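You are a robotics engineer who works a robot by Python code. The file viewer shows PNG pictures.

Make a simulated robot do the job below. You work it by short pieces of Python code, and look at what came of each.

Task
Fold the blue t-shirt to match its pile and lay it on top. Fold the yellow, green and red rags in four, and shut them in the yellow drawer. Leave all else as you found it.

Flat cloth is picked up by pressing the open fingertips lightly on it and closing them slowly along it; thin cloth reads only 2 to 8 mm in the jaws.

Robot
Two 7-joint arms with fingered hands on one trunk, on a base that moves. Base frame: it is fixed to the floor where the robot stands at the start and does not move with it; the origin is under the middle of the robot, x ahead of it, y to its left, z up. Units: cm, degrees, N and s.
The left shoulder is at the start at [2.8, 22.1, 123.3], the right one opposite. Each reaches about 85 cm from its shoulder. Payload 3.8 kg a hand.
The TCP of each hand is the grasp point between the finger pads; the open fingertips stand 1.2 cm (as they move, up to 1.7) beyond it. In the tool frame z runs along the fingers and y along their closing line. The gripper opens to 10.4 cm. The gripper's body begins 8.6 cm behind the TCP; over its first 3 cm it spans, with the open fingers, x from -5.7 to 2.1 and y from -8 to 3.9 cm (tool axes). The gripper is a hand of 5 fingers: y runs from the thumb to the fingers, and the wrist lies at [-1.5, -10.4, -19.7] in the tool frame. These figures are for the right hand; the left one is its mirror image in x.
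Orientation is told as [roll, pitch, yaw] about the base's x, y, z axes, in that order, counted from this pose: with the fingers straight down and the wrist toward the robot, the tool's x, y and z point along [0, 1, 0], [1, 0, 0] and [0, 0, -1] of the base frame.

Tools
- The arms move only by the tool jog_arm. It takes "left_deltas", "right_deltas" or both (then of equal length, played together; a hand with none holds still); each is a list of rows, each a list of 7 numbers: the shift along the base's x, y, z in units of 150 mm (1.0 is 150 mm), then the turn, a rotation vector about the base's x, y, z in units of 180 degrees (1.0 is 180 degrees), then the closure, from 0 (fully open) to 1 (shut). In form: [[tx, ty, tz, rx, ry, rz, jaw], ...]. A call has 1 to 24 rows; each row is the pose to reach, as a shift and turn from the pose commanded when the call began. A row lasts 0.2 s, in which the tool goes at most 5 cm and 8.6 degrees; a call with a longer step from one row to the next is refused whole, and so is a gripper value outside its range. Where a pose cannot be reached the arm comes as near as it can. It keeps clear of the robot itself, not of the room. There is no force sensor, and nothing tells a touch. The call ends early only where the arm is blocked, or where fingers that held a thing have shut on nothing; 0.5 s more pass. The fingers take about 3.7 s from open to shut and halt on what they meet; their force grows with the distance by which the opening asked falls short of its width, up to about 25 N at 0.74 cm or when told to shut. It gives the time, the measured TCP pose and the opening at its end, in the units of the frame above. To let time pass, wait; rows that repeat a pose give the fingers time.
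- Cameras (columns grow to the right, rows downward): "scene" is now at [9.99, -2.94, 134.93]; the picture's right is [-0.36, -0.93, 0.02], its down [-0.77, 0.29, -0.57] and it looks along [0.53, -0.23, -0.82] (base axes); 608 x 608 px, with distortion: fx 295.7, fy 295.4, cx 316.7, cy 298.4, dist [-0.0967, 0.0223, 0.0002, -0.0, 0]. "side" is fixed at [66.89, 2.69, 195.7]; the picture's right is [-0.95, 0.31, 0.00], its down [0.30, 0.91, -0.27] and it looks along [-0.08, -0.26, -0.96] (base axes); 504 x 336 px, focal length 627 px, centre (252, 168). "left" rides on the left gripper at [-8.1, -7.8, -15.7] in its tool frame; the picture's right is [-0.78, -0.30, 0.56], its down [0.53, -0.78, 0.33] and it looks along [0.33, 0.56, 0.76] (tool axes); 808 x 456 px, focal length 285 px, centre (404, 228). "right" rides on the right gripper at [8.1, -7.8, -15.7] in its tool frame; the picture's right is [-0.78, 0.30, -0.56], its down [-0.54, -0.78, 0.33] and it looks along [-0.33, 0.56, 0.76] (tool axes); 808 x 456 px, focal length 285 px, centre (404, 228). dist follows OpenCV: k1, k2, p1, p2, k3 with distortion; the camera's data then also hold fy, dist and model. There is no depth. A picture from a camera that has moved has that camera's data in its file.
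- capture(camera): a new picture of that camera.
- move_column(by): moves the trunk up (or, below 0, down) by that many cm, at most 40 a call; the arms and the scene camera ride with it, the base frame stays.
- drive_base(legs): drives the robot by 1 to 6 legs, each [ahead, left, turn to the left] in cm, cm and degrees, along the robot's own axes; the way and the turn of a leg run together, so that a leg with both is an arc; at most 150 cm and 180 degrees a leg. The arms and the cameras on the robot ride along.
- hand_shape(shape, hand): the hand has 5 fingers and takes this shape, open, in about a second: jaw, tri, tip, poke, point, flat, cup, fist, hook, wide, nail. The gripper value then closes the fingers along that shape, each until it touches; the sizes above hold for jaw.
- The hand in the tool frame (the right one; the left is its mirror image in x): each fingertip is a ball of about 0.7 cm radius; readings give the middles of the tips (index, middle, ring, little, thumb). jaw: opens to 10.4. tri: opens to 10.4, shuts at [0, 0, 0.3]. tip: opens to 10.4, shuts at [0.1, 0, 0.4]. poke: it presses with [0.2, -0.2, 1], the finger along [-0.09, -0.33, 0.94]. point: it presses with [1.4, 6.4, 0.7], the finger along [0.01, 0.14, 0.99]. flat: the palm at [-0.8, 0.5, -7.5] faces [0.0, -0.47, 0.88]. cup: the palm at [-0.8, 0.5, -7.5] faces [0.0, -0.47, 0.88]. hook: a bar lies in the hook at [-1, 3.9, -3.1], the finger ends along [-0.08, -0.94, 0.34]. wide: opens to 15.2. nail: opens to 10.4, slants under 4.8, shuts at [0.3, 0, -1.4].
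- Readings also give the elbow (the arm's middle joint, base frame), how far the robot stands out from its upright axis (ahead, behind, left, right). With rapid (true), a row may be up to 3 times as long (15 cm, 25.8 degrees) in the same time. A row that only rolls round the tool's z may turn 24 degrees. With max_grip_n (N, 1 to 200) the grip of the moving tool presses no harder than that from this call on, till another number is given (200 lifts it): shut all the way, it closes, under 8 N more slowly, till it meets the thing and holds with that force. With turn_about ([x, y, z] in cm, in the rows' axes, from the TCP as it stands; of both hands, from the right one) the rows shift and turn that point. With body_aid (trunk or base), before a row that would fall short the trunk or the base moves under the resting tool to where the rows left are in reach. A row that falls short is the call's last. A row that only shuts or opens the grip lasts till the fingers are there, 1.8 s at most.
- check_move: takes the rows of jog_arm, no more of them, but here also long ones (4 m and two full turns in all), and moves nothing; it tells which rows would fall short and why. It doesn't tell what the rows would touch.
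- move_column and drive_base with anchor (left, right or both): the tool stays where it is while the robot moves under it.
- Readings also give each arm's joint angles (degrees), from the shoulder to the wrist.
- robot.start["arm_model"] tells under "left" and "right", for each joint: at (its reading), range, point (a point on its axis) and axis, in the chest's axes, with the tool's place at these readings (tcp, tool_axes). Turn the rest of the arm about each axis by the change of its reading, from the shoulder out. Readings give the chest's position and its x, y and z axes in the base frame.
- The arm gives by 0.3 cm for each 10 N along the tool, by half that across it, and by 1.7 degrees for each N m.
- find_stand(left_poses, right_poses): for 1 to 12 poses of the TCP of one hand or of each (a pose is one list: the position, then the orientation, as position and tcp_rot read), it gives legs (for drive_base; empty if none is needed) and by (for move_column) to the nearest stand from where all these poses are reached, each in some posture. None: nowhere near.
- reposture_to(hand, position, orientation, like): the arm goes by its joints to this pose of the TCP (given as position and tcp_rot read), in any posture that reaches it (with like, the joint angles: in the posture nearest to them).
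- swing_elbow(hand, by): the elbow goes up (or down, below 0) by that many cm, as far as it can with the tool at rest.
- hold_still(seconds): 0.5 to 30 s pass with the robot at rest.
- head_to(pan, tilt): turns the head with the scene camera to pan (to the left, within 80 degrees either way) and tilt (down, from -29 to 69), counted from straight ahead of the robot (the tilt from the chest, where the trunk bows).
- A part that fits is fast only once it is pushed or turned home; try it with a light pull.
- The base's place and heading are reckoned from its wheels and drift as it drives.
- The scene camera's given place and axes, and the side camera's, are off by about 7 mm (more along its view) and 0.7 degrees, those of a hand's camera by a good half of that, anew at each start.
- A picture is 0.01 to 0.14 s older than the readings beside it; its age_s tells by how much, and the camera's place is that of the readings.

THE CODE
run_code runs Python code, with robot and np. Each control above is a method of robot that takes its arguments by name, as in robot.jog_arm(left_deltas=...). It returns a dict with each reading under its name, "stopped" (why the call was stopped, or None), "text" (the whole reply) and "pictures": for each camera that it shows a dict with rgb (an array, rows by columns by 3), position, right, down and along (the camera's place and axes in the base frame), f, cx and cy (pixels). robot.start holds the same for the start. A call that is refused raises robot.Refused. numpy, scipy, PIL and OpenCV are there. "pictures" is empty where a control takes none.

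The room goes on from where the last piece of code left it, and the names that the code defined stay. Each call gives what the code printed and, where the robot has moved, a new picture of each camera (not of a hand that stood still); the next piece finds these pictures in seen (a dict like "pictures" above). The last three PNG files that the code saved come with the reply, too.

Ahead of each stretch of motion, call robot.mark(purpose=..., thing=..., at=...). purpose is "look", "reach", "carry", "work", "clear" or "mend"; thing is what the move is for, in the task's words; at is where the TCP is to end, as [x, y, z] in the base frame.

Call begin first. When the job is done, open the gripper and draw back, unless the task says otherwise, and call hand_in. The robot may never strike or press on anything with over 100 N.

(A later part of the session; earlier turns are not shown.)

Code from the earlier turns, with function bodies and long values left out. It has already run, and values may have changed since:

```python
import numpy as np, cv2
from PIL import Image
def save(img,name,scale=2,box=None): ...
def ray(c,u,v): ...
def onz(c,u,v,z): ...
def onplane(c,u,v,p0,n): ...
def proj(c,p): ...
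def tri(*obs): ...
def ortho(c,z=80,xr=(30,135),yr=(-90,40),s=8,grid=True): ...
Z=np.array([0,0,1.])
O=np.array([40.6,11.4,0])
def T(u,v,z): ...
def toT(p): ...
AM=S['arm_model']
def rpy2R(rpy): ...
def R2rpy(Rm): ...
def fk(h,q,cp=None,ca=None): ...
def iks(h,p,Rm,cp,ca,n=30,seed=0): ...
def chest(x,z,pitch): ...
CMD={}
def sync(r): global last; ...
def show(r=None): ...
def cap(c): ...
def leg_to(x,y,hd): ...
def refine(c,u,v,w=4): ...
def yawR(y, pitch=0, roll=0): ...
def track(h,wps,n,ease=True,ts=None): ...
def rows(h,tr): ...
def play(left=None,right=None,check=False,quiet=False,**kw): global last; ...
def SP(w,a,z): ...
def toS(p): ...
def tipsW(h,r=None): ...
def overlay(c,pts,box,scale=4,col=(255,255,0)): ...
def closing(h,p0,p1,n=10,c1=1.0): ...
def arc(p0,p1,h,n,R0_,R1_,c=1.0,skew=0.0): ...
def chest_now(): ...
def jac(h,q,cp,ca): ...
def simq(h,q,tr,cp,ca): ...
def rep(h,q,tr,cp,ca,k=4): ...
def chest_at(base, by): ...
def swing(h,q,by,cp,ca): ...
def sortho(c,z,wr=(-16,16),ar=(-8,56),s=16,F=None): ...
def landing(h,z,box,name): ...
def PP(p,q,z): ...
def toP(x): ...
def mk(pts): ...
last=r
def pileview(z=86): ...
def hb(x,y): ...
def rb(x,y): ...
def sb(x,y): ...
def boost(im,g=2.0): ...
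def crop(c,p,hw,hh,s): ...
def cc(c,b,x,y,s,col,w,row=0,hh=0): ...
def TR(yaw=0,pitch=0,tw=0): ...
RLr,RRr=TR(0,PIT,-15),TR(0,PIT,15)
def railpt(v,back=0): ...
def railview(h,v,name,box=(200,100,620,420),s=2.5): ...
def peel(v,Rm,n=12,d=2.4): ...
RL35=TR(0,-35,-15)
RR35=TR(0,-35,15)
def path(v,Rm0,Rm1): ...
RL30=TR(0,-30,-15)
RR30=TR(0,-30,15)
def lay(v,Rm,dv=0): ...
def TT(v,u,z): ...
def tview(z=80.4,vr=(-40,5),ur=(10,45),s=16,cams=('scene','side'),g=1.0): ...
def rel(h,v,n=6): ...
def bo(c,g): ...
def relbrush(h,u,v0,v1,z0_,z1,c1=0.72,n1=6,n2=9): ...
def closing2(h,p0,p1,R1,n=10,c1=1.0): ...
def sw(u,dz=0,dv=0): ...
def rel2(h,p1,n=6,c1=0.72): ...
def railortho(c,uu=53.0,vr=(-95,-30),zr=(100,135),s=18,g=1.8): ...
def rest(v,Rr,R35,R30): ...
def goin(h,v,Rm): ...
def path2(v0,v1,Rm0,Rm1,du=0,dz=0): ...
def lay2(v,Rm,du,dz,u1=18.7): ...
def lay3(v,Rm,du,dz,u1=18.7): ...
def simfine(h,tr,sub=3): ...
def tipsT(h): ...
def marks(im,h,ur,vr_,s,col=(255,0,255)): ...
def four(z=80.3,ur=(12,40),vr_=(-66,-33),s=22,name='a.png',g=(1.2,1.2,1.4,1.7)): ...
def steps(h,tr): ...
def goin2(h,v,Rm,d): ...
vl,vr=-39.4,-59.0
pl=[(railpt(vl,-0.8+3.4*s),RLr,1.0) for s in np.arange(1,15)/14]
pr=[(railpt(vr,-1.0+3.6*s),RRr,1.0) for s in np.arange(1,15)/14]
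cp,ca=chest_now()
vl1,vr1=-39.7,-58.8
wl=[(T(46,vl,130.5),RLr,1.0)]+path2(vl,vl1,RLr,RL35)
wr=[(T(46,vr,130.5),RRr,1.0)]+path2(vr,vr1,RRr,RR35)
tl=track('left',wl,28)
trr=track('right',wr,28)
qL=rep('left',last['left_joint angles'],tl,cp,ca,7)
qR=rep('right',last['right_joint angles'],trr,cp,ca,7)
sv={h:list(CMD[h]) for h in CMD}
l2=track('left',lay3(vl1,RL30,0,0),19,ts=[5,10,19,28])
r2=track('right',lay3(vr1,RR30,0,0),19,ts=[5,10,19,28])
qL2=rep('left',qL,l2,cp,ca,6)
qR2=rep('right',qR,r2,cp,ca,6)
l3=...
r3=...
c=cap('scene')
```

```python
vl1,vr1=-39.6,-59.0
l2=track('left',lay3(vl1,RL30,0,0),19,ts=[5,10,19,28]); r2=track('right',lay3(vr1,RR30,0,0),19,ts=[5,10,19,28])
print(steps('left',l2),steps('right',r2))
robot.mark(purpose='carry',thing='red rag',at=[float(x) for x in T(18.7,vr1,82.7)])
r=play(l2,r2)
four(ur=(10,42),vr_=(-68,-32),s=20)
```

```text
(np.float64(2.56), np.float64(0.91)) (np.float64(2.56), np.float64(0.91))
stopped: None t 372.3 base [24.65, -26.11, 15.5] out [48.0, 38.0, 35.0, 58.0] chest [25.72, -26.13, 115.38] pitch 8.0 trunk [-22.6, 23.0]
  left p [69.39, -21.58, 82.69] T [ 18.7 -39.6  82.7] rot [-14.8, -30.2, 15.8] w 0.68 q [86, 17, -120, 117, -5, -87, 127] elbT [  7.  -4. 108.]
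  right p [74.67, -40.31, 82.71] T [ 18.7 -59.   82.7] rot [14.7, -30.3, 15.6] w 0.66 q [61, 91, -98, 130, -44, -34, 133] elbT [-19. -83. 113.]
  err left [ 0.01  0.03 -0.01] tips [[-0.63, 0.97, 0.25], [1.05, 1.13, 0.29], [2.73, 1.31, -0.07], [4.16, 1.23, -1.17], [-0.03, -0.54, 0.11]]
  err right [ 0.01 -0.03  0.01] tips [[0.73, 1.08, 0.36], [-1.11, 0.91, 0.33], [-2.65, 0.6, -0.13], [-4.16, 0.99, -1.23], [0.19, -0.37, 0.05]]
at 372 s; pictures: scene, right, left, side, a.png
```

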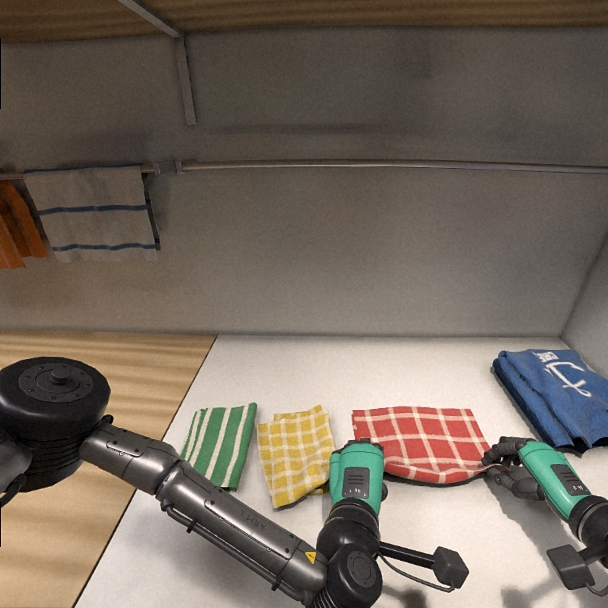

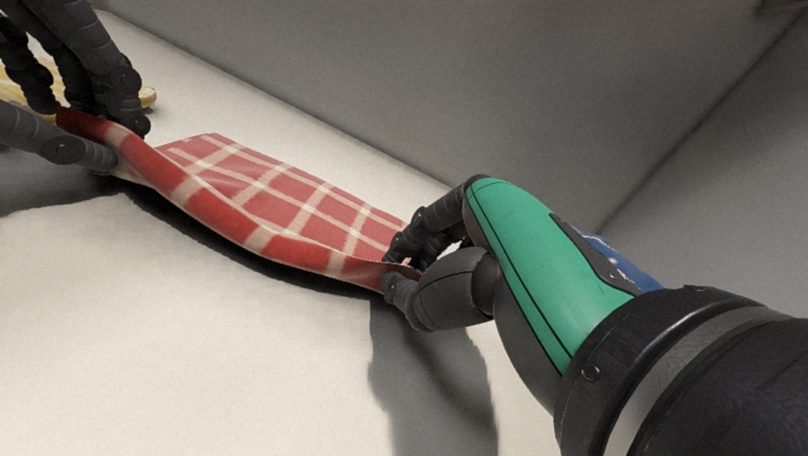

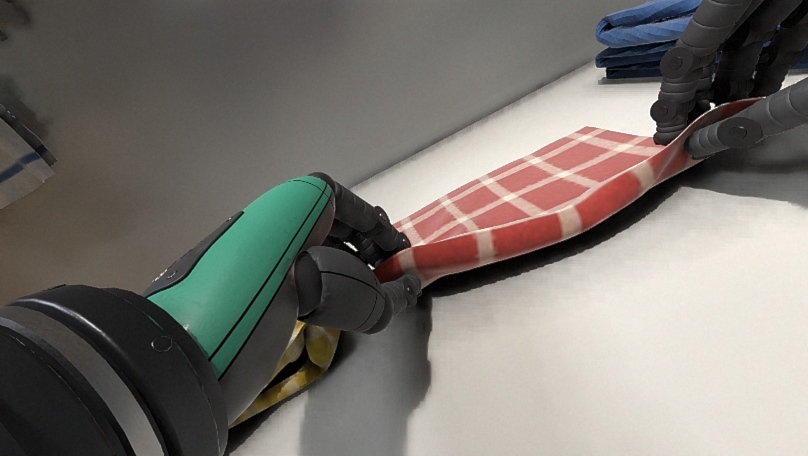

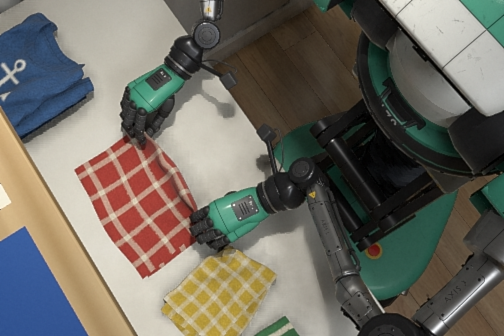

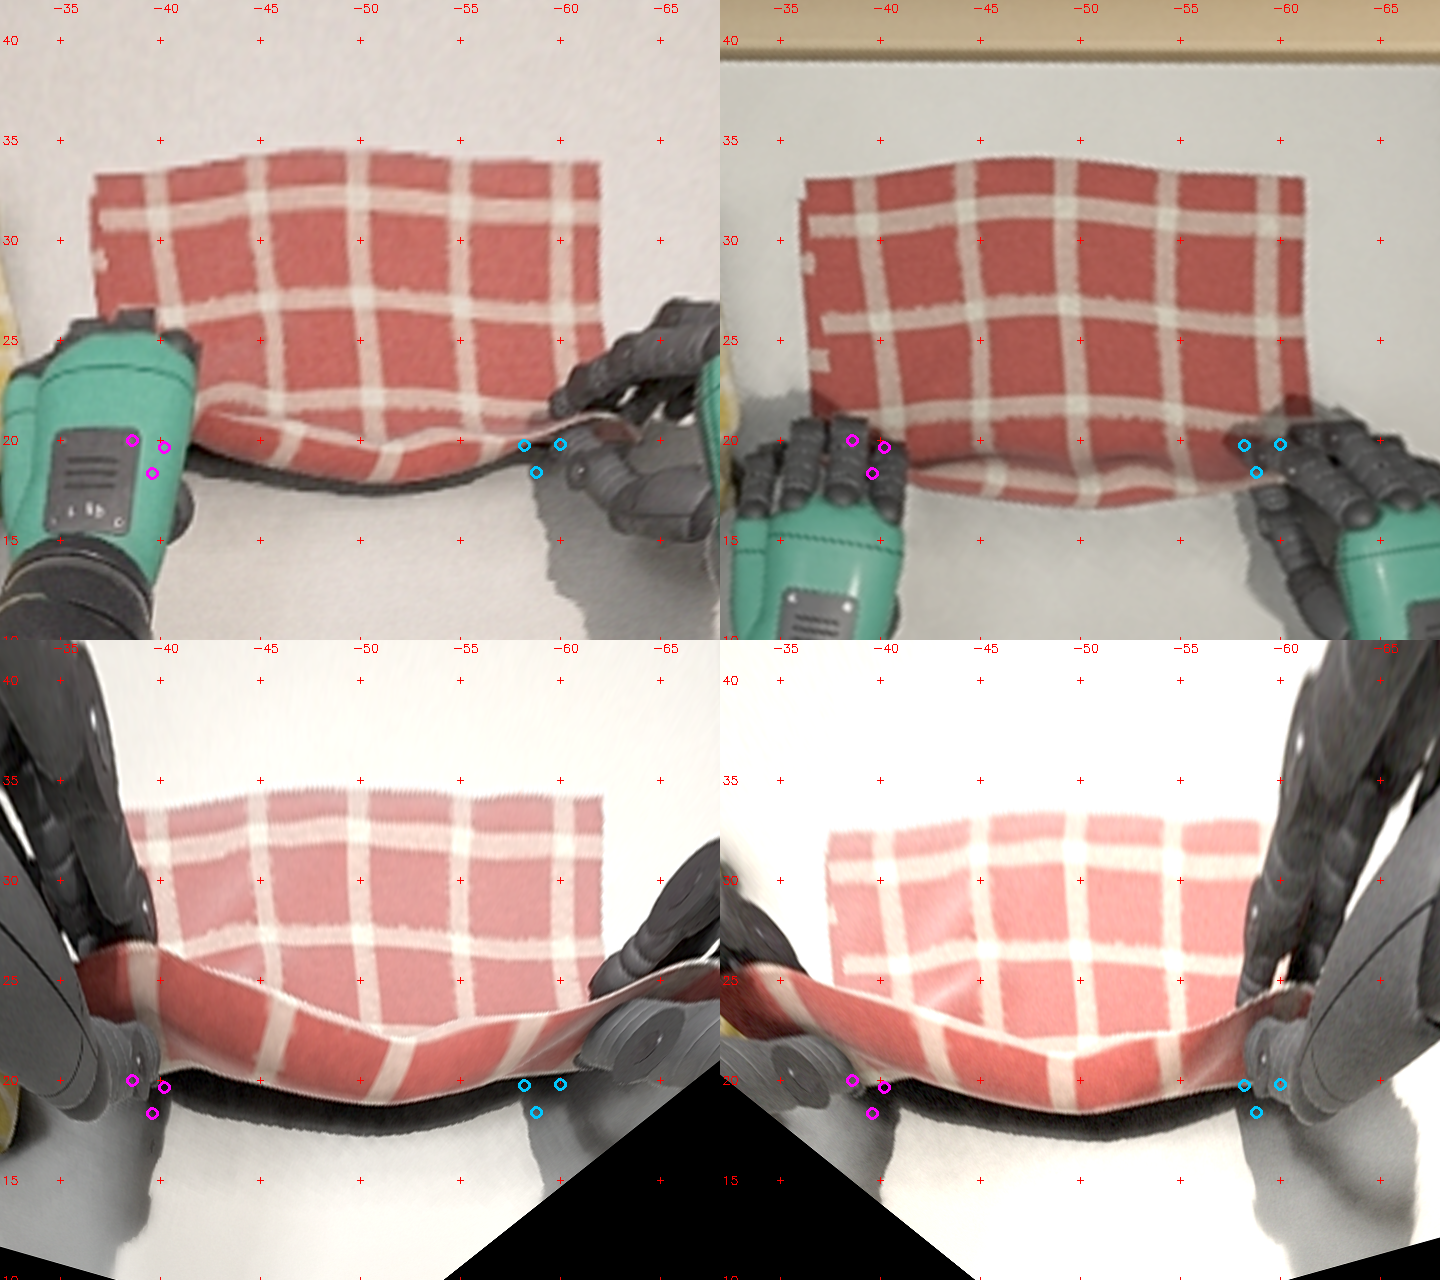

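```python
cp,ca=chest_now()
sv={h:list(CMD[h]) for h in CMD}
a1=rel2('left',T(17.7,vl1,83.6)); b1=rel2('right',T(17.7,vr1,83.6))
CMD['left']=list(a1[-1]); CMD['right']=list(b1[-1])
RLf,RRn=TR(-88,-1),TR(88,-1)
a2=track('left',[(T(17.4,vl1+0.5,86),TR(-4,-27,-14),0.66),(T(24,-38.5,90),TR(-42,-14,-9),0.55),(T(30,-46,88),TR(-78,-4,-2),0.5),(T(30.6,-48.9,84),RLf,0.5)],23,ts=[3,11,19,23])
b2=track('right',[(T(17.2,vr1+0.3,85.5),TR(0,-24,10),0.66),(T(19,-56,89),TR(22,0,0),0.55),(T(18.6,-51,87.5),TR(76,-1),0.5),(T(18.4,-48.9,84),RRn,0.5)],23,ts=[3,10,19.5,23])
print(steps('left',a2),steps('right',b2))
for h in sv: CMD[h]=sv[h]
rep('left',last['left_joint angles'],a1+a2,cp,ca,4); rep('right',last['right_joint angles'],b1+b2,cp,ca,4)
camL=np.array([-8.1,-7.8,-15.7]);camR=np.array([8.1,-7.8,-15.7])
print([round(float(np.linalg.norm(a[0]+a[1]@camL-b[0]-b[1]@camR)),1) for a,b in zip(a1+a2,b1+b2)])
play(a1+a2,b1+b2,check=True)
```

```text
(np.float64(1.74), np.float64(6.02)) (np.float64(1.02), np.float64(7.1))
   left 0 [86, 17, -119, 117, -4, -87, 127] elbT [  7.  -4. 108.] wrT [  0. -33.  94.] res 0.0
   left 4 [87, 17, -119, 119, -4, -89, 127] elbT [  7.  -4. 108.] wrT [ -1. -33.  94.] res 0.0
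   left 8 [90, 20, -118, 123, 0, -86, 124] elbT [  7.  -3. 109.] wrT [ -0. -32.  97.] res 0.0
   left 12 [101, 30, -117, 126, 9, -62, 113] elbT [  6.   2. 115.] wrT [  5. -28. 102.] res 0.0
   left 16 [119, 28, -127, 111, 35, -21, 89] elbT [  5.   1. 123.] wrT [ 16. -25. 106.] res 0.0
   left 20 [127, 2, -145, 84, 27, 14, 103] elbT [  6. -11. 127.] wrT [ 25. -29. 107.] res 0.0
   left 24 [116, -10, -145, 57, 10, 36, 109] elbT [  7. -17. 121.] wrT [ 30. -35. 106.] res 0.0
   left 28 [105, -16, -145, 40, 4, 44, 107] elbT [  7. -20. 116.] wrT [ 32. -38. 104.] res 0.0
   right 0 [61, 92, -98, 130, -44, -33, 133] elbT [-19. -83. 113.] wrT [  0. -66.  94.] res 0.0
   right 4 [61, 93, -98, 132, -44, -33, 133] elbT [-20. -84. 114.] wrT [ -1. -66.  94.] res 0.0
   right 8 [62, 96, -94, 137, -25, -34, 115] elbT [-21. -84. 115.] wrT [ -0. -64.  97.] res 0.0
   right 12 [63, 94, -80, 137, 28, -34, 66] elbT [-20. -84. 115.] wrT [  4. -63. 104.] res 0.0
   right 16 [70, 82, -72, 128, 66, -49, 24] elbT [-15. -83. 112.] wrT [ 10. -62. 109.] res 0.0
   right 20 [70, 77, -72, 120, 91, -49, -18] elbT [-12. -82. 111.] wrT [ 14. -63. 108.] res 0.0
   right 24 [70, 69, -71, 111, 104, -57, -46] elbT [ -9. -81. 110.] wrT [ 18. -62. 107.] res 0.0
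   right 28 [68, 63, -73, 106, 106, -60, -57] elbT [ -7. -79. 108.] wrT [ 20. -60. 104.] res 0.0
[11.9, 11.9, 11.9, 11.9, 11.9, 11.9, 11.8, 11.7, 11.5, 11.4, 12.4, 13.5, 14.4, 15.2, 15.7, 16.1, 17.3, 18.6, 19.6, 20.2, 20.8, 21.1, 21.4, 21.6, 21.3, 20.9, 20.5, 20.1, 19.8]
every row is in reach
left fingertips at the last pose, as now bent (base frame): [[83.1, -28.5, 83.7], [84.8, -28.0, 83.7], [86.4, -27.7, 84.0], [87.7, -27.1, 85.2], [83.2, -26.9, 83.9]]
right fingertips at the last pose, as now bent (base frame): [[70.7, -29.8, 83.7], [72.5, -29.5, 83.8], [74.1, -29.4, 84.2], [75.5, -28.7, 85.3], [71.6, -31.1, 83.9]]
at 372 s; pictures: scene, side
```

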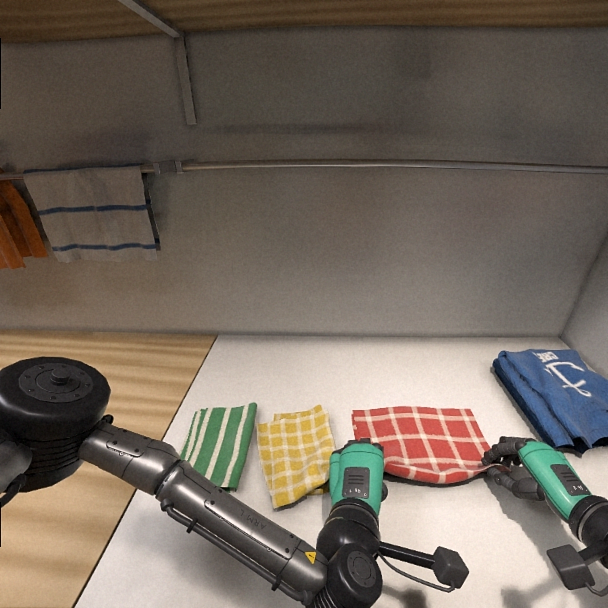

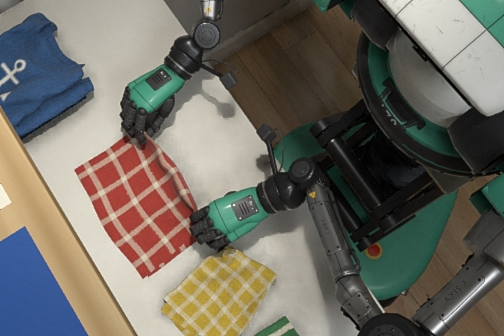

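```python
robot.mark(purpose='clear',thing='red rag',at=[float(x) for x in T(17.7,vr1,83.6)])
r=play(a1,b1,quiet=True)
robot.mark(purpose='reach',thing='red rag',at=[float(x) for x in T(18.4,-48.9,84)])
r=play(a2,b2)
four(ur=(10,42),vr_=(-68,-32),s=20)
```

```text
stopped: None t 379.0 base [24.65, -26.11, 15.5] out [63.0, 38.0, 31.0, 54.0] chest [25.75, -26.12, 115.34] pitch 8.0 trunk [-22.6, 23.0]
  left p [83.36, -27.32, 84.1] T [ 30.6 -48.9  84.1] rot [-0.1, -1.1, -72.0] w 5.04 q [104, -15, -141, 40, -2, 44, 109] elbT [  7. -19. 116.]
  right p [71.67, -30.61, 84.06] T [ 18.5 -48.9  84.1] rot [-0.1, -1.0, 103.6] w 5.08 q [68, 63, -73, 106, 106, -60, -57] elbT [ -7. -79. 108.]
  err left [0.  0.  0.1] tips [[-0.59, 3.27, 0.47], [1.12, 3.19, 0.44], [2.84, 3.3, -0.01], [4.24, 3.59, -1.26], [0.05, -3.41, 0.39]]
  err right [0.05 0.03 0.06] tips [[0.65, 3.26, 0.4], [-1.14, 3.24, 0.41], [-2.8, 3.28, -0.02], [-4.1, 3.5, -1.3], [0.0, -3.48, 0.3]]
at 379 s; pictures: scene, right, left, side, a.png
```

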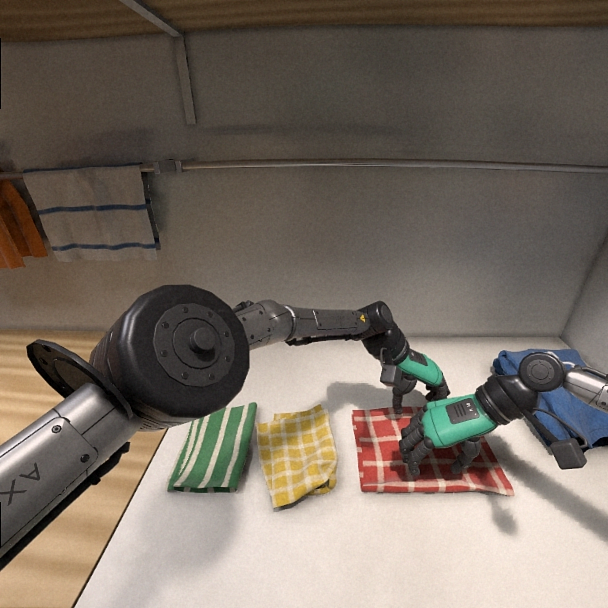

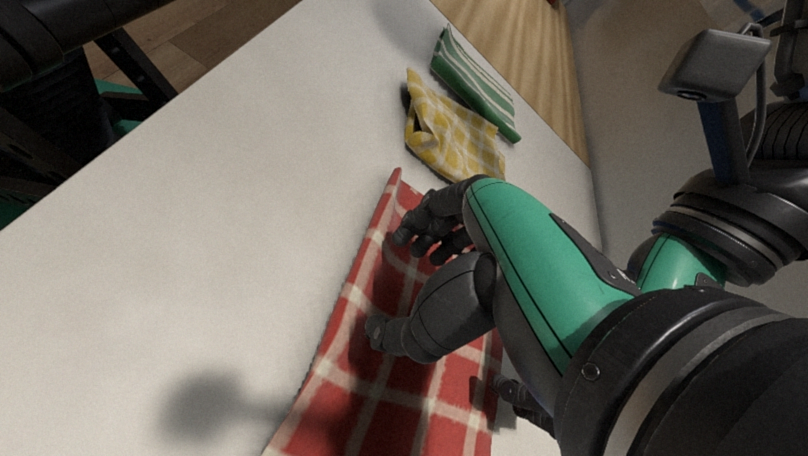

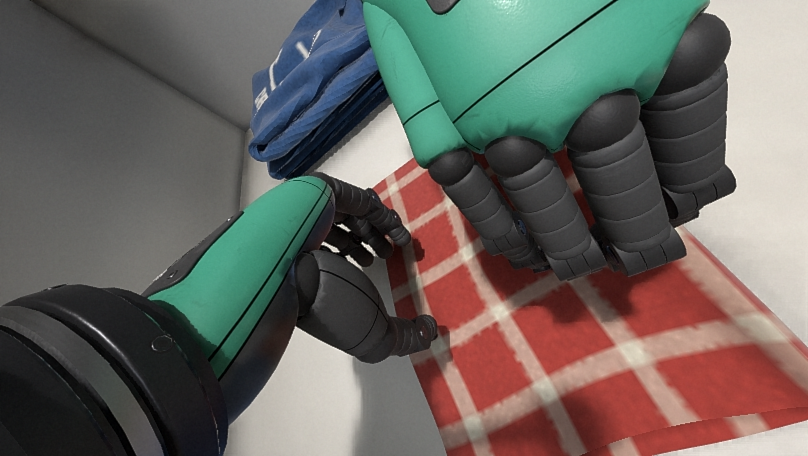

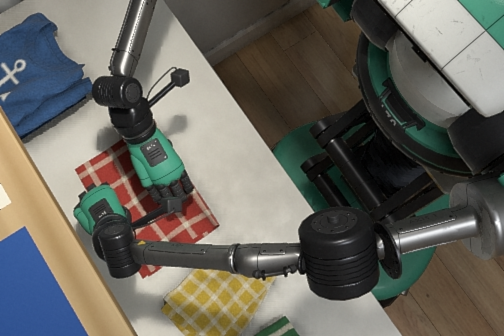

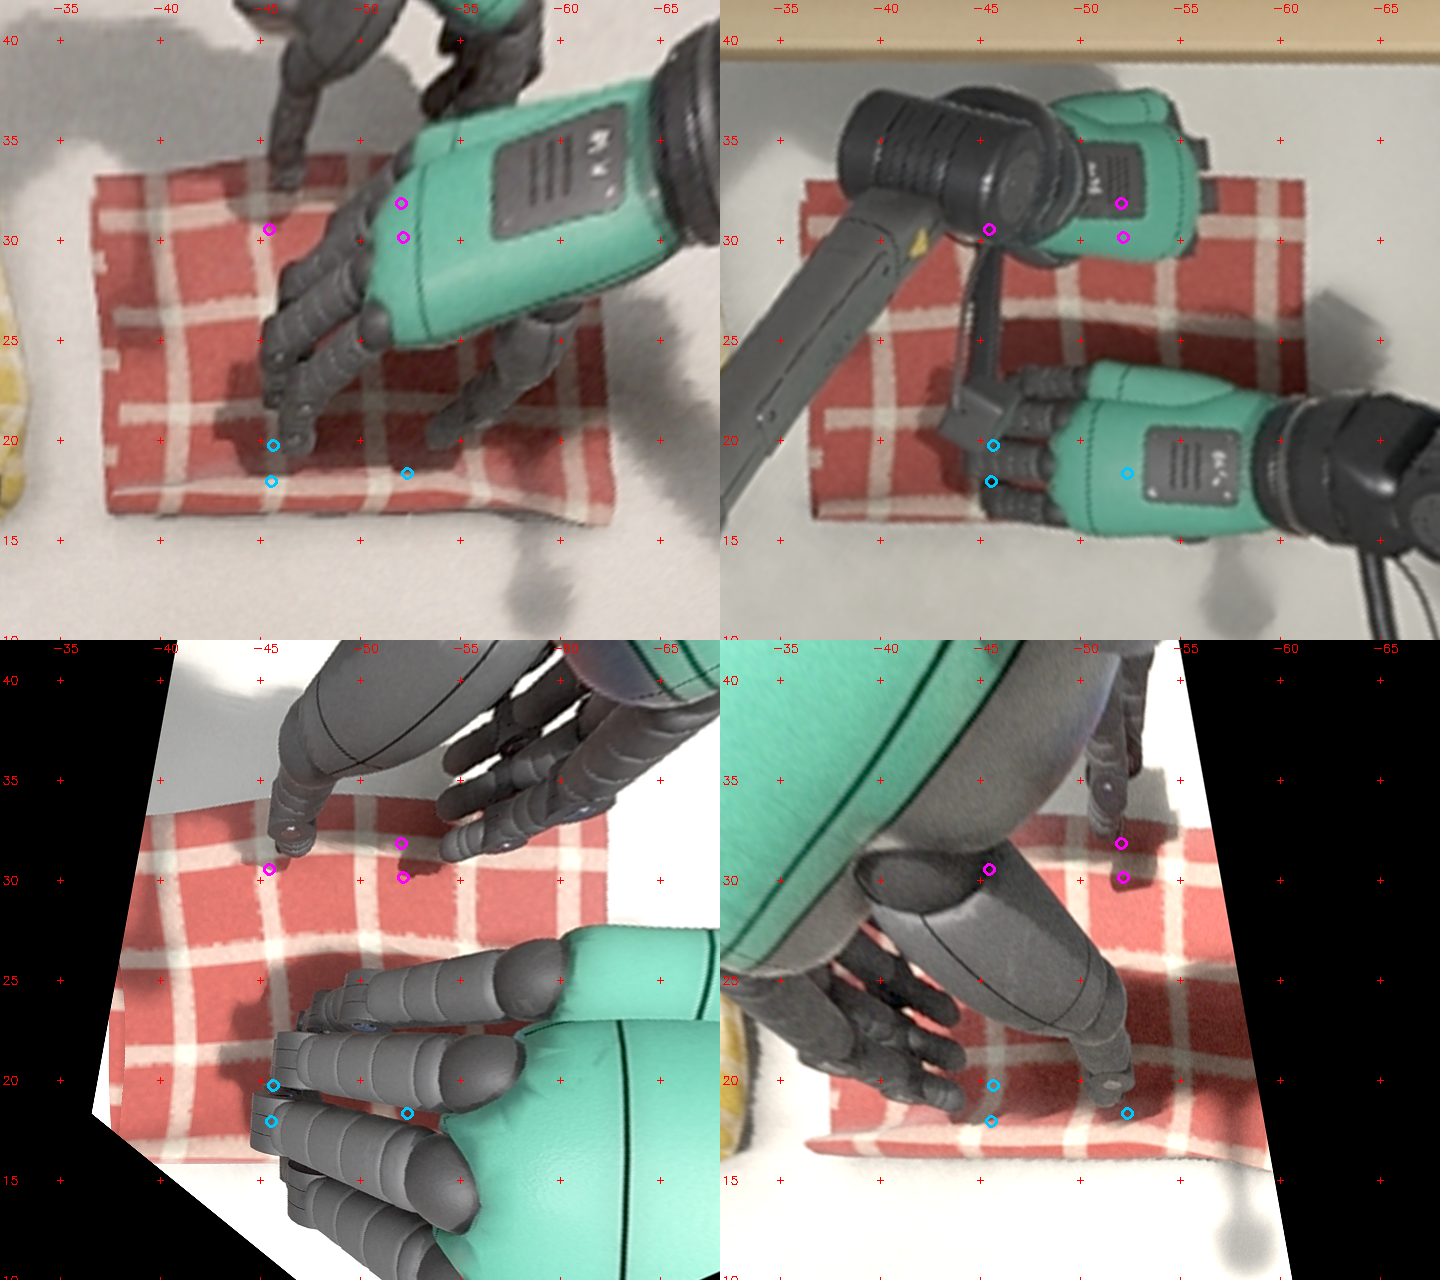

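```python
pL=T(30.7,-49.6,80.98); pR=T(18.4,-49.7,80.78)
robot.mark(purpose='reach',thing='red rag',at=[float(x) for x in pR])
r=play(track('left',[(T(30.7,-49.55,82.2),RLf,0.5),(pL,RLf,0.5)],6,ts=[3,6]),track('right',[(T(18.4,-49.65,82.0),RRn,0.5),(pR,RRn,0.5)],6,ts=[3,6]))
print(tipsT('left'),tipsT('right'))
save(bo(cap('left'),1.3)['rgb'],'a.png',2.5,(250,140,650,456)); save(bo(cap('right'),1.8)['rgb'],'b.png',2.5,(200,140,600,456))
```

```text
stopped: None t 380.7 base [24.65, -26.11, 15.5] out [63.0, 38.0, 31.0, 54.0] chest [25.56, -26.13, 115.34] pitch 7.9 trunk [-22.6, 23.0]
  left p [83.73, -27.98, 81.51] T [ 30.8 -49.6  81.5] rot [0.2, -0.9, -71.9] w 5.16 q [96, -16, -133, 31, -15, 47, 112] elbT [  7. -20. 112.]
  right p [71.77, -31.37, 81.13] T [ 18.3 -49.6  81.1] rot [-0.3, -1.1, 103.5] w 5.16 q [66, 63, -74, 104, 106, -57, -60] elbT [ -7. -79. 107.]
  err left [ 0.08 -0.01  0.53] tips [[-0.59, 3.27, 0.47], [1.12, 3.31, 0.35], [2.84, 3.3, -0.01], [4.24, 3.59, -1.26], [0.05, -3.41, 0.39]]
  err right [-0.07  0.04  0.35] tips [[0.63, 3.3, 0.36], [-1.14, 3.24, 0.41], [-2.8, 3.28, -0.02], [-4.1, 3.5, -1.3], [-0.02, -3.39, 0.23]]
[[30.32, -52.93, 81.09], [32.03, -52.9, 81.22], [33.75, -52.82, 81.58], [35.15, -53.03, 82.84], [30.69, -46.23, 81.07]] [[17.85, -46.31, 80.83], [19.62, -46.44, 80.79], [21.28, -46.48, 81.23], [22.58, -46.33, 82.52], [18.23, -53.02, 80.84]]
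at 381 s; pictures: scene, right, left, side, a.png, b.png
```

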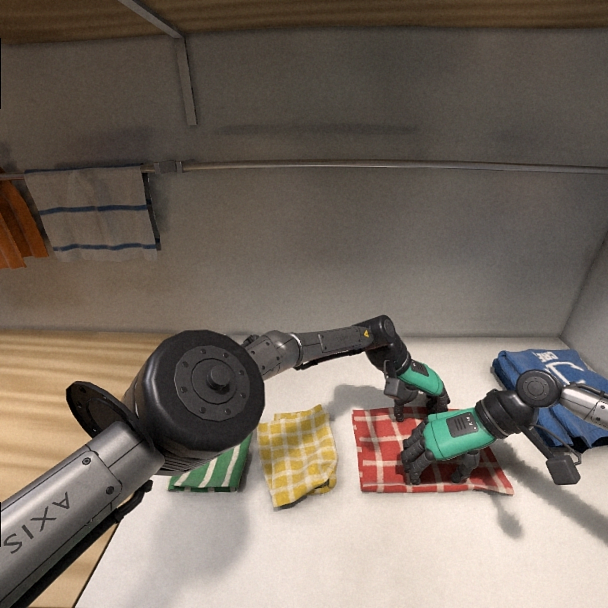

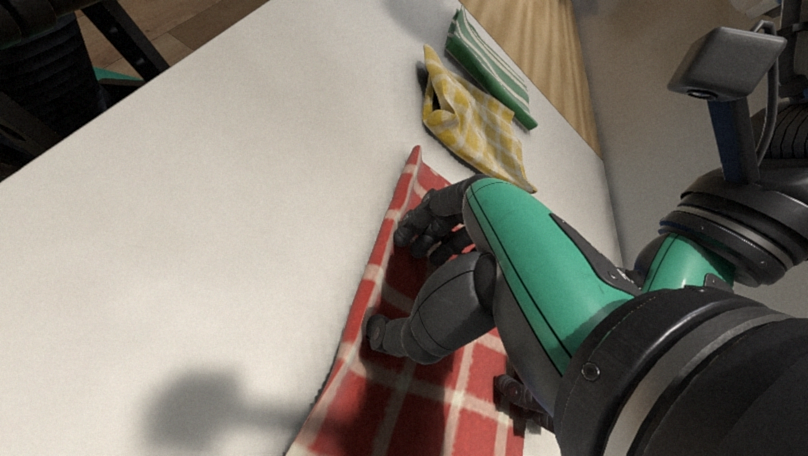

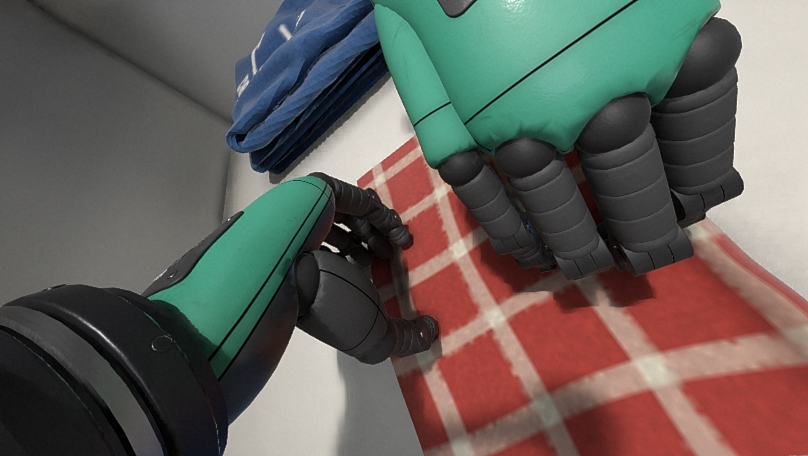

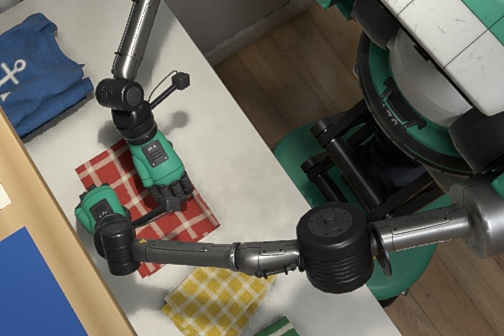

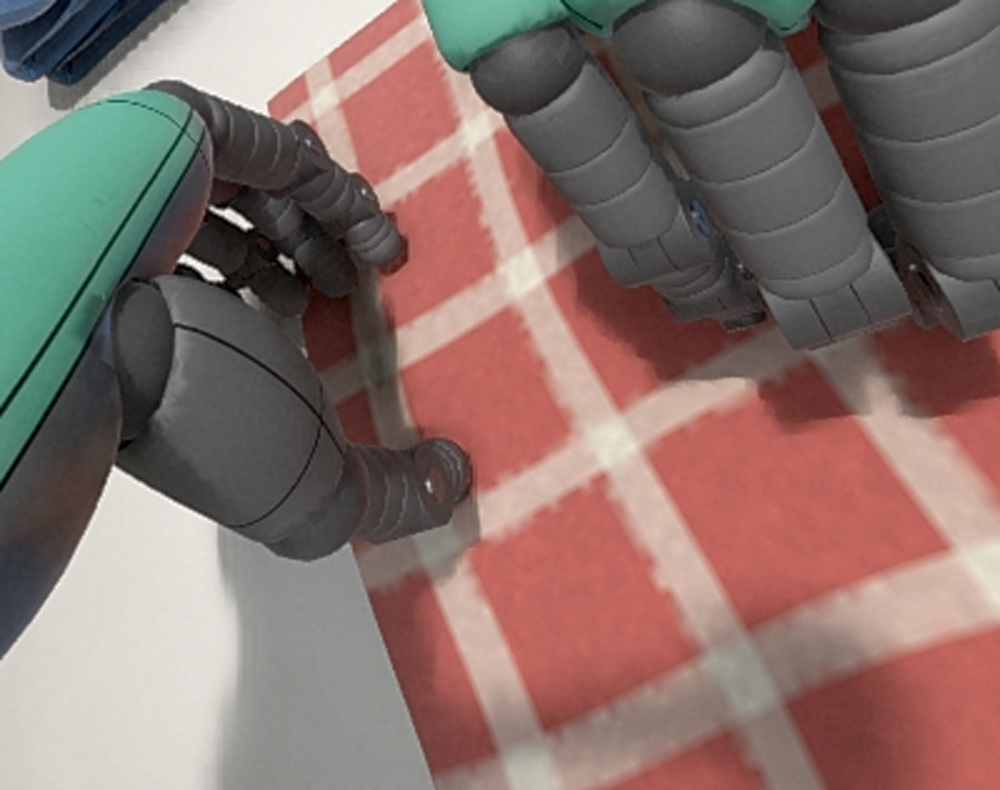

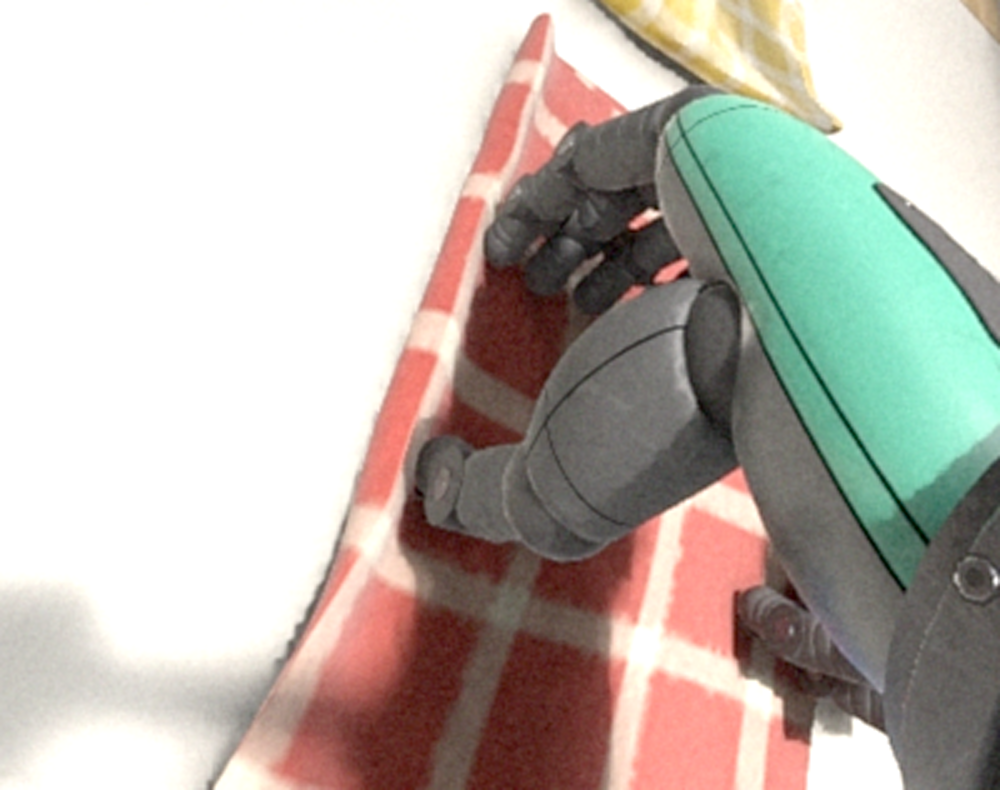

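```python
robot.mark(purpose='work',thing='red rag',at=[float(x) for x in pR])
pL2=T(30.7,-49.6,81.08)
r=play(closing2('left',pL+Z*0.06,pL2,RLf,14),closing2('right',pR,pR,RRn,14),max_grip_n=14)
save(bo(cap('left'),1.3)['rgb'],'a.png',2.5,(250,140,650,456)); save(bo(cap('right'),1.8)['rgb'],'b.png',2.5,(200,140,600,456))
four(ur=(10,42),vr_=(-68,-32),s=20,name='c.png')
```

```text
stopped: None t 385.7 base [24.65, -26.11, 15.5] out [63.0, 38.0, 31.0, 54.0] chest [25.64, -26.14, 115.36] pitch 8.0 trunk [-22.6, 23.0]
  left p [83.68, -28.0, 81.39] T [ 30.7 -49.6  81.4] rot [0.0, -1.4, -71.9] w 1.4 q [94, -14, -126, 31, -24, 47, 114] elbT [  7. -20. 111.]
  right p [71.81, -31.37, 81.02] T [ 18.4 -49.7  81. ] rot [-0.2, -1.1, 103.5] w 1.16 q [65, 63, -74, 104, 106, -57, -60] elbT [ -7. -79. 107.]
  err left [ 0.03 -0.03  0.31] tips [[-0.55, 1.25, 0.32], [1.1, 1.43, 0.3], [2.83, 0.95, -0.01], [4.22, 1.22, -1.1], [-0.14, -0.28, 0.01]]
  err right [-0.03  0.04  0.24] tips [[0.63, 1.26, 0.26], [-1.12, 1.25, 0.26], [-2.88, 0.91, 0.05], [-4.23, 1.17, -1.16], [-0.02, -0.46, -0.02]]
at 386 s; pictures: scene, right, left, side, a.png, b.png, c.png
```

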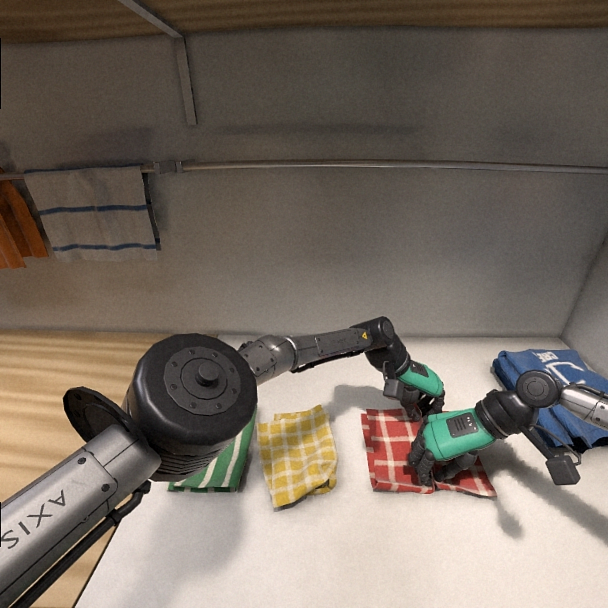

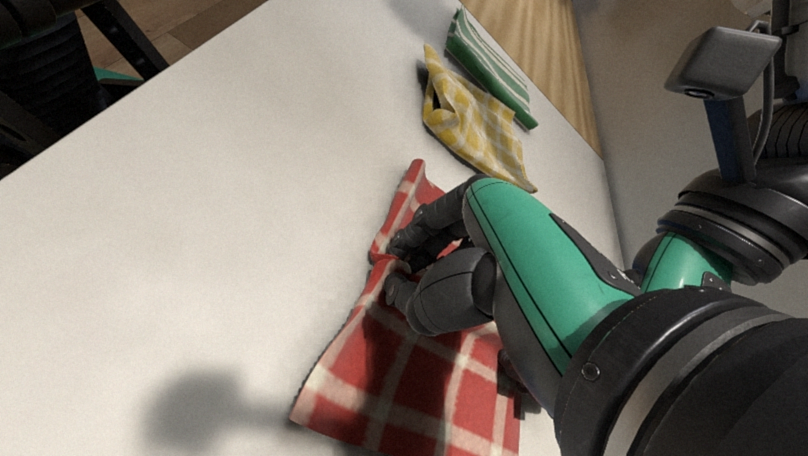

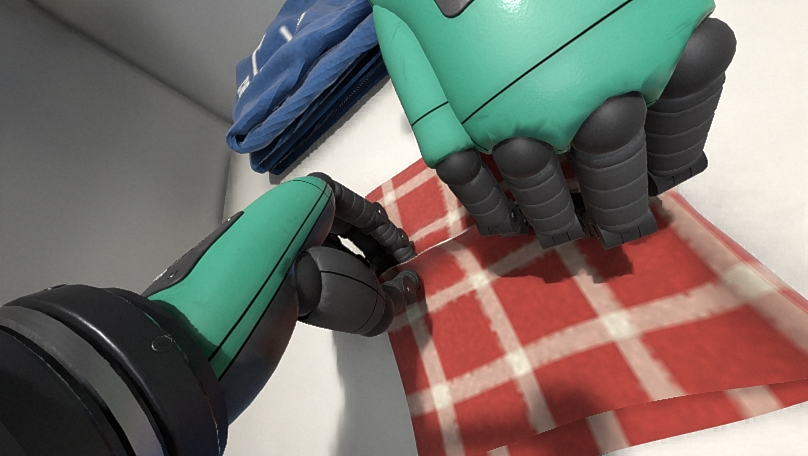

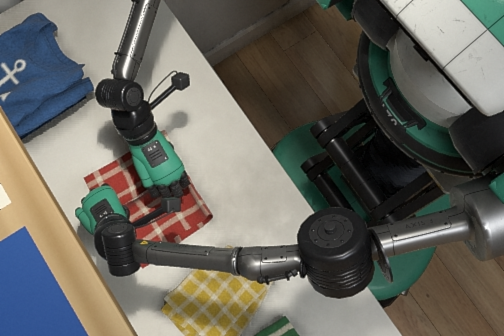

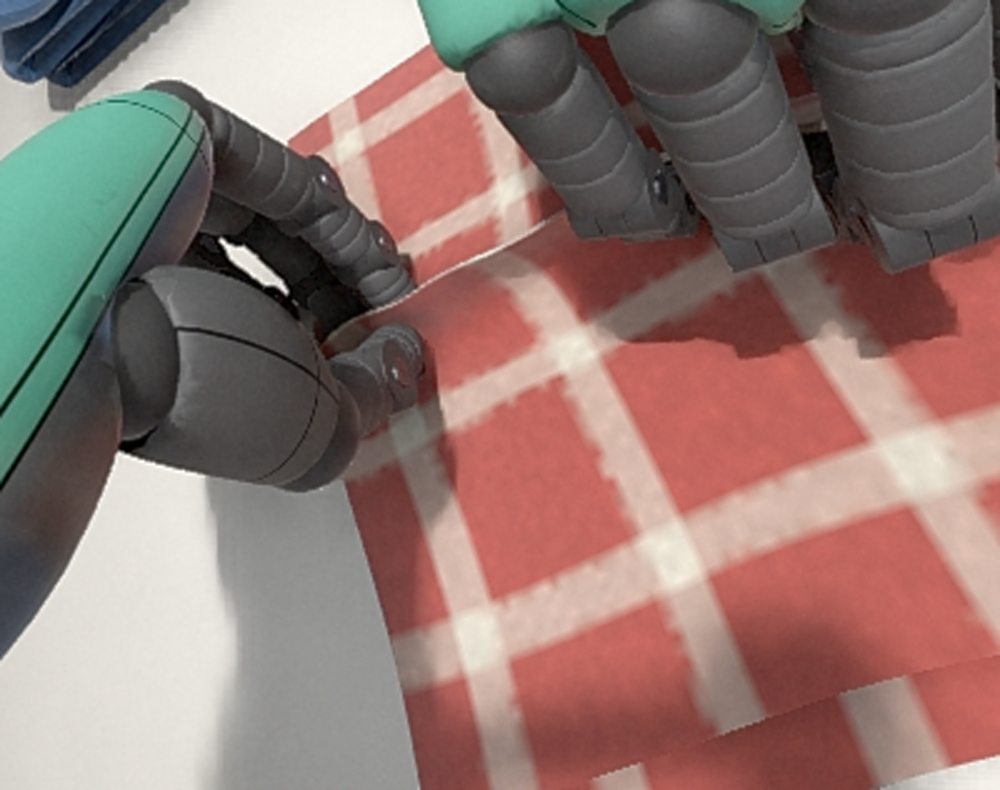

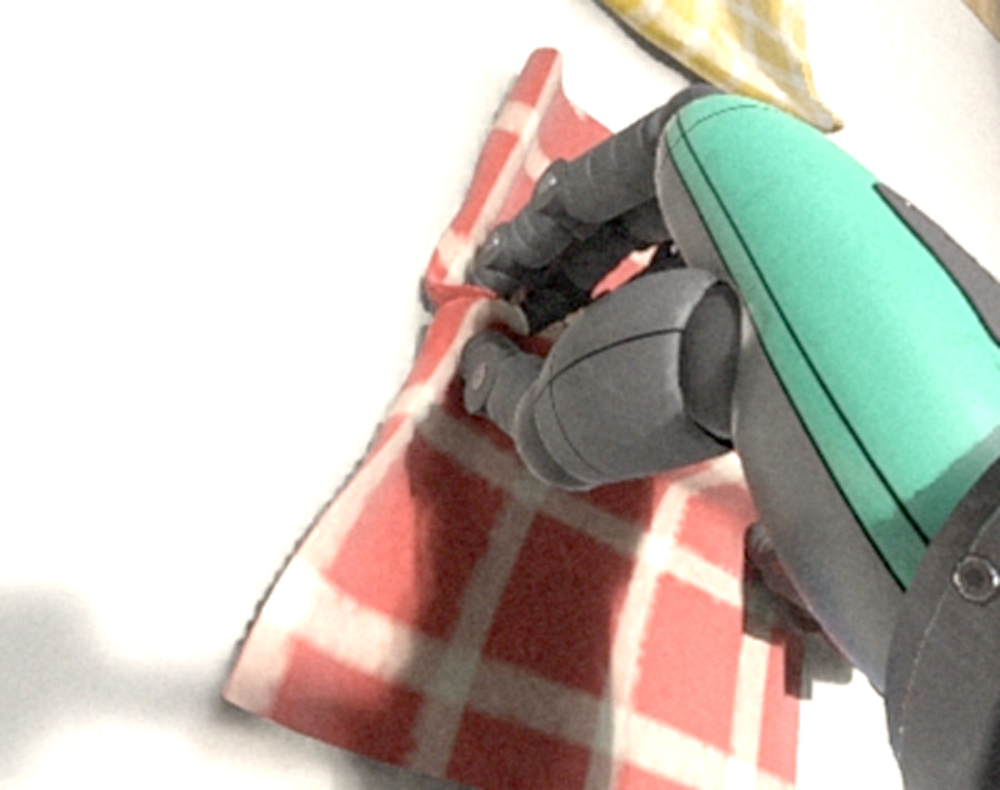

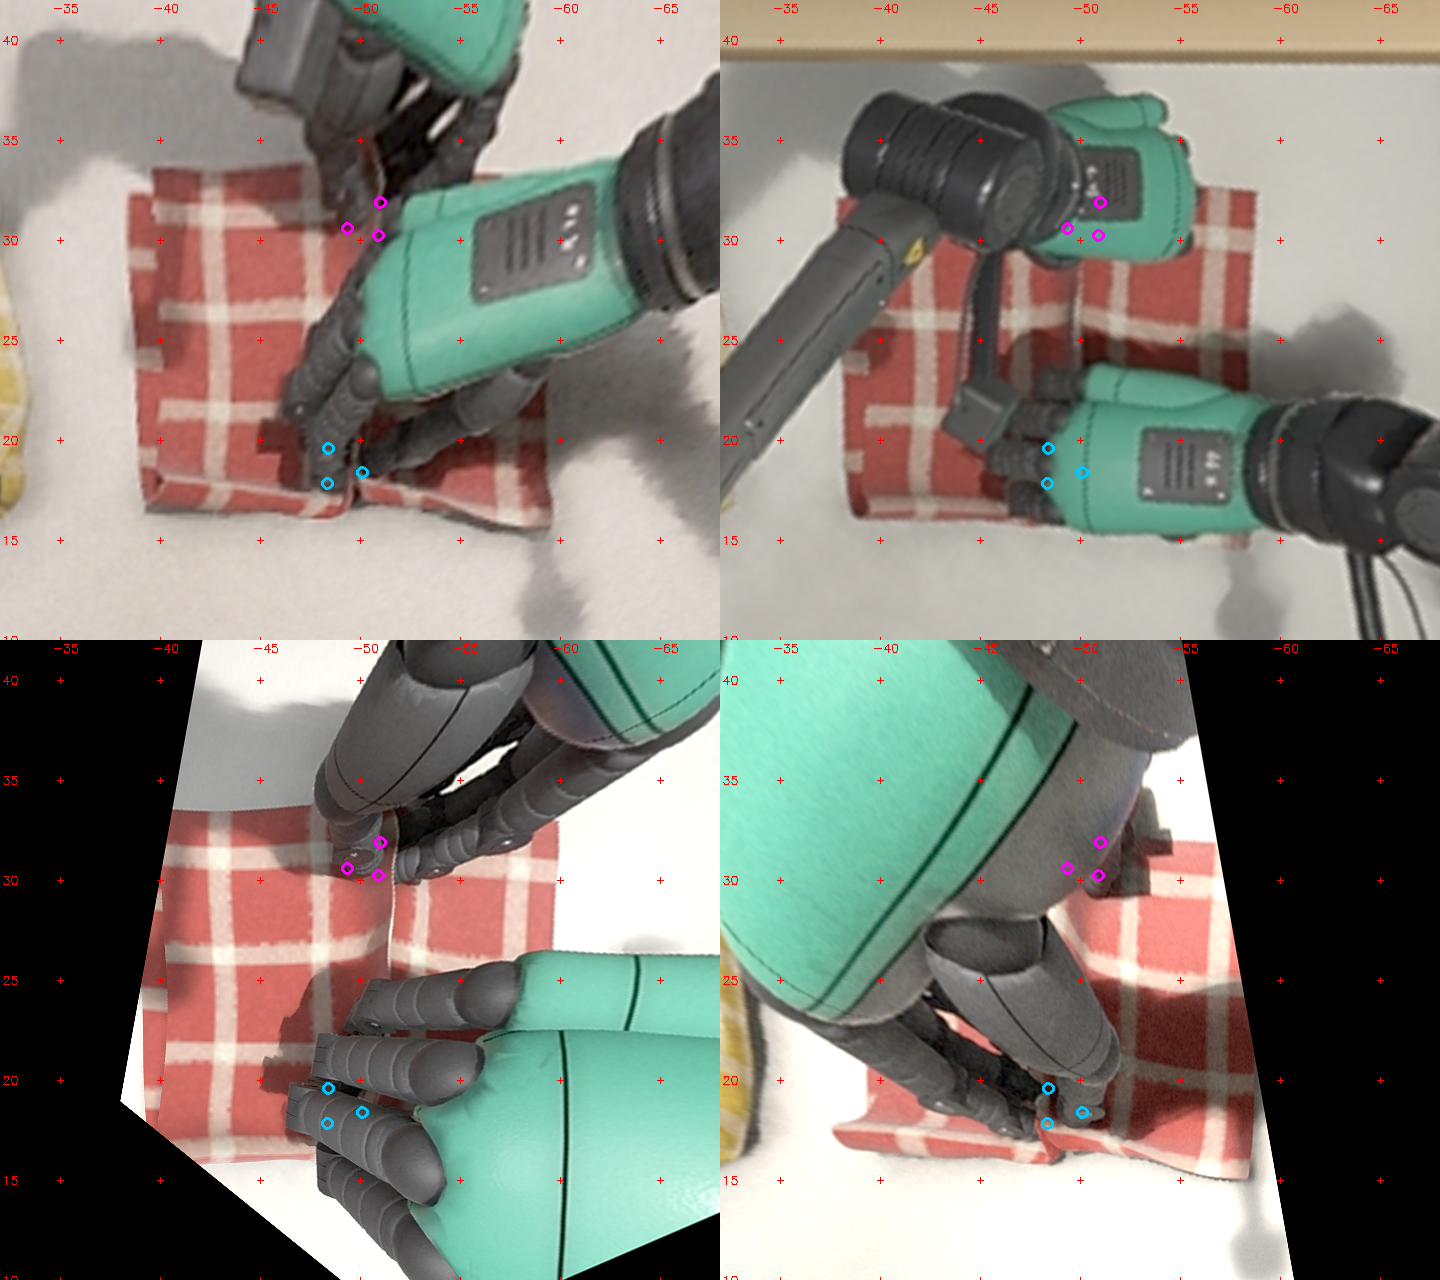

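```python
cp,ca=chest_now()
RLs,RRs=TR(-88,-30),TR(88,28)
l1=track('left',[(T(30.7,-49.6,84),RLf,1.0),(T(30.8,-49.8,91),TR(-88,-12),None),(T(30.8,-50,95.5),TR(-88,-20),None)],14)
r1=track('right',[(T(18.4,-49.7,83.8),RRn,1.0),(T(18.3,-49.8,90.8),TR(88,10),None),(T(18.3,-50,95.3),TR(88,18),None)],14)
rep('left',last['left_joint angles'],l1,cp,ca,4); rep('right',last['right_joint angles'],r1,cp,ca,4)
print(AM['right']['range'])
sv={h:list(CMD[h]) for h in CMD}
CMD['left']=list(l1[-1]); CMD['right']=list(r1[-1])
l2=track('left',[(T(30.8,-38.5,82.9),RLs,1.0)],8); r2=track('right',[(T(18.3,-38.5,82.7),RRs,1.0)],8)
for h in sv: CMD[h]=sv[h]
play(l1+l2,r1+r2,check=True)
```

```text
left 0 [94, -15, -126, 31, -24, 47, 114] elbT [  7. -20. 111.] wrT [ 32. -39. 101.] res 0.0
   left 4 [100, -10, -123, 41, -23, 45, 115] elbT [  8. -17. 114.] wrT [ 32. -38. 105.] res 0.0
   left 8 [104, -2, -118, 50, -20, 42, 113] elbT [  8. -14. 117.] wrT [ 32. -35. 108.] res 0.0
   left 12 [105, 3, -113, 56, -18, 40, 110] elbT [  9. -11. 117.] wrT [ 32. -34. 110.] res 0.0
   left 13 [105, 4, -112, 56, -17, 40, 110] elbT [  9. -11. 117.] wrT [ 32. -33. 110.] res 0.0
   right 0 [66, 63, -74, 104, 106, -58, -60] elbT [ -7. -79. 107.] wrT [ 20. -61. 101.] res 0.0
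   right 4 [71, 64, -73, 107, 104, -63, -54] elbT [ -7. -79. 109.] wrT [ 20. -60. 106.] res 0.0
   right 8 [79, 61, -72, 110, 100, -73, -44] elbT [ -5. -79. 110.] wrT [ 20. -57. 112.] res 0.0
   right 12 [85, 58, -72, 110, 98, -83, -37] elbT [ -3. -77. 112.] wrT [ 20. -54. 117.] res 0.0
   right 13 [86, 57, -72, 110, 98, -84, -36] elbT [ -3. -77. 112.] wrT [ 20. -54. 117.] res 0.0
[[-66.0, 170.0], [-23.0, 147.0], [-147.0, 147.0], [2.0, 144.0], [-164.0, 164.0], [-115.0, 115.0], [-172.0, 172.0]]
every row is in reach
left fingertips at the last pose, as now bent (base frame): [[80.6, -18.7, 83.3], [82.2, -18.2, 83.3], [83.7, -17.2, 83.4], [84.9, -16.4, 84.5], [80.5, -17.1, 82.7]]
right fingertips at the last pose, as now bent (base frame): [[67.9, -19.8, 81.9], [69.5, -19.5, 81.9], [71.2, -19.2, 82.3], [72.4, -18.2, 83.3], [68.8, -21.0, 82.9]]
at 386 s; pictures: scene, side
```

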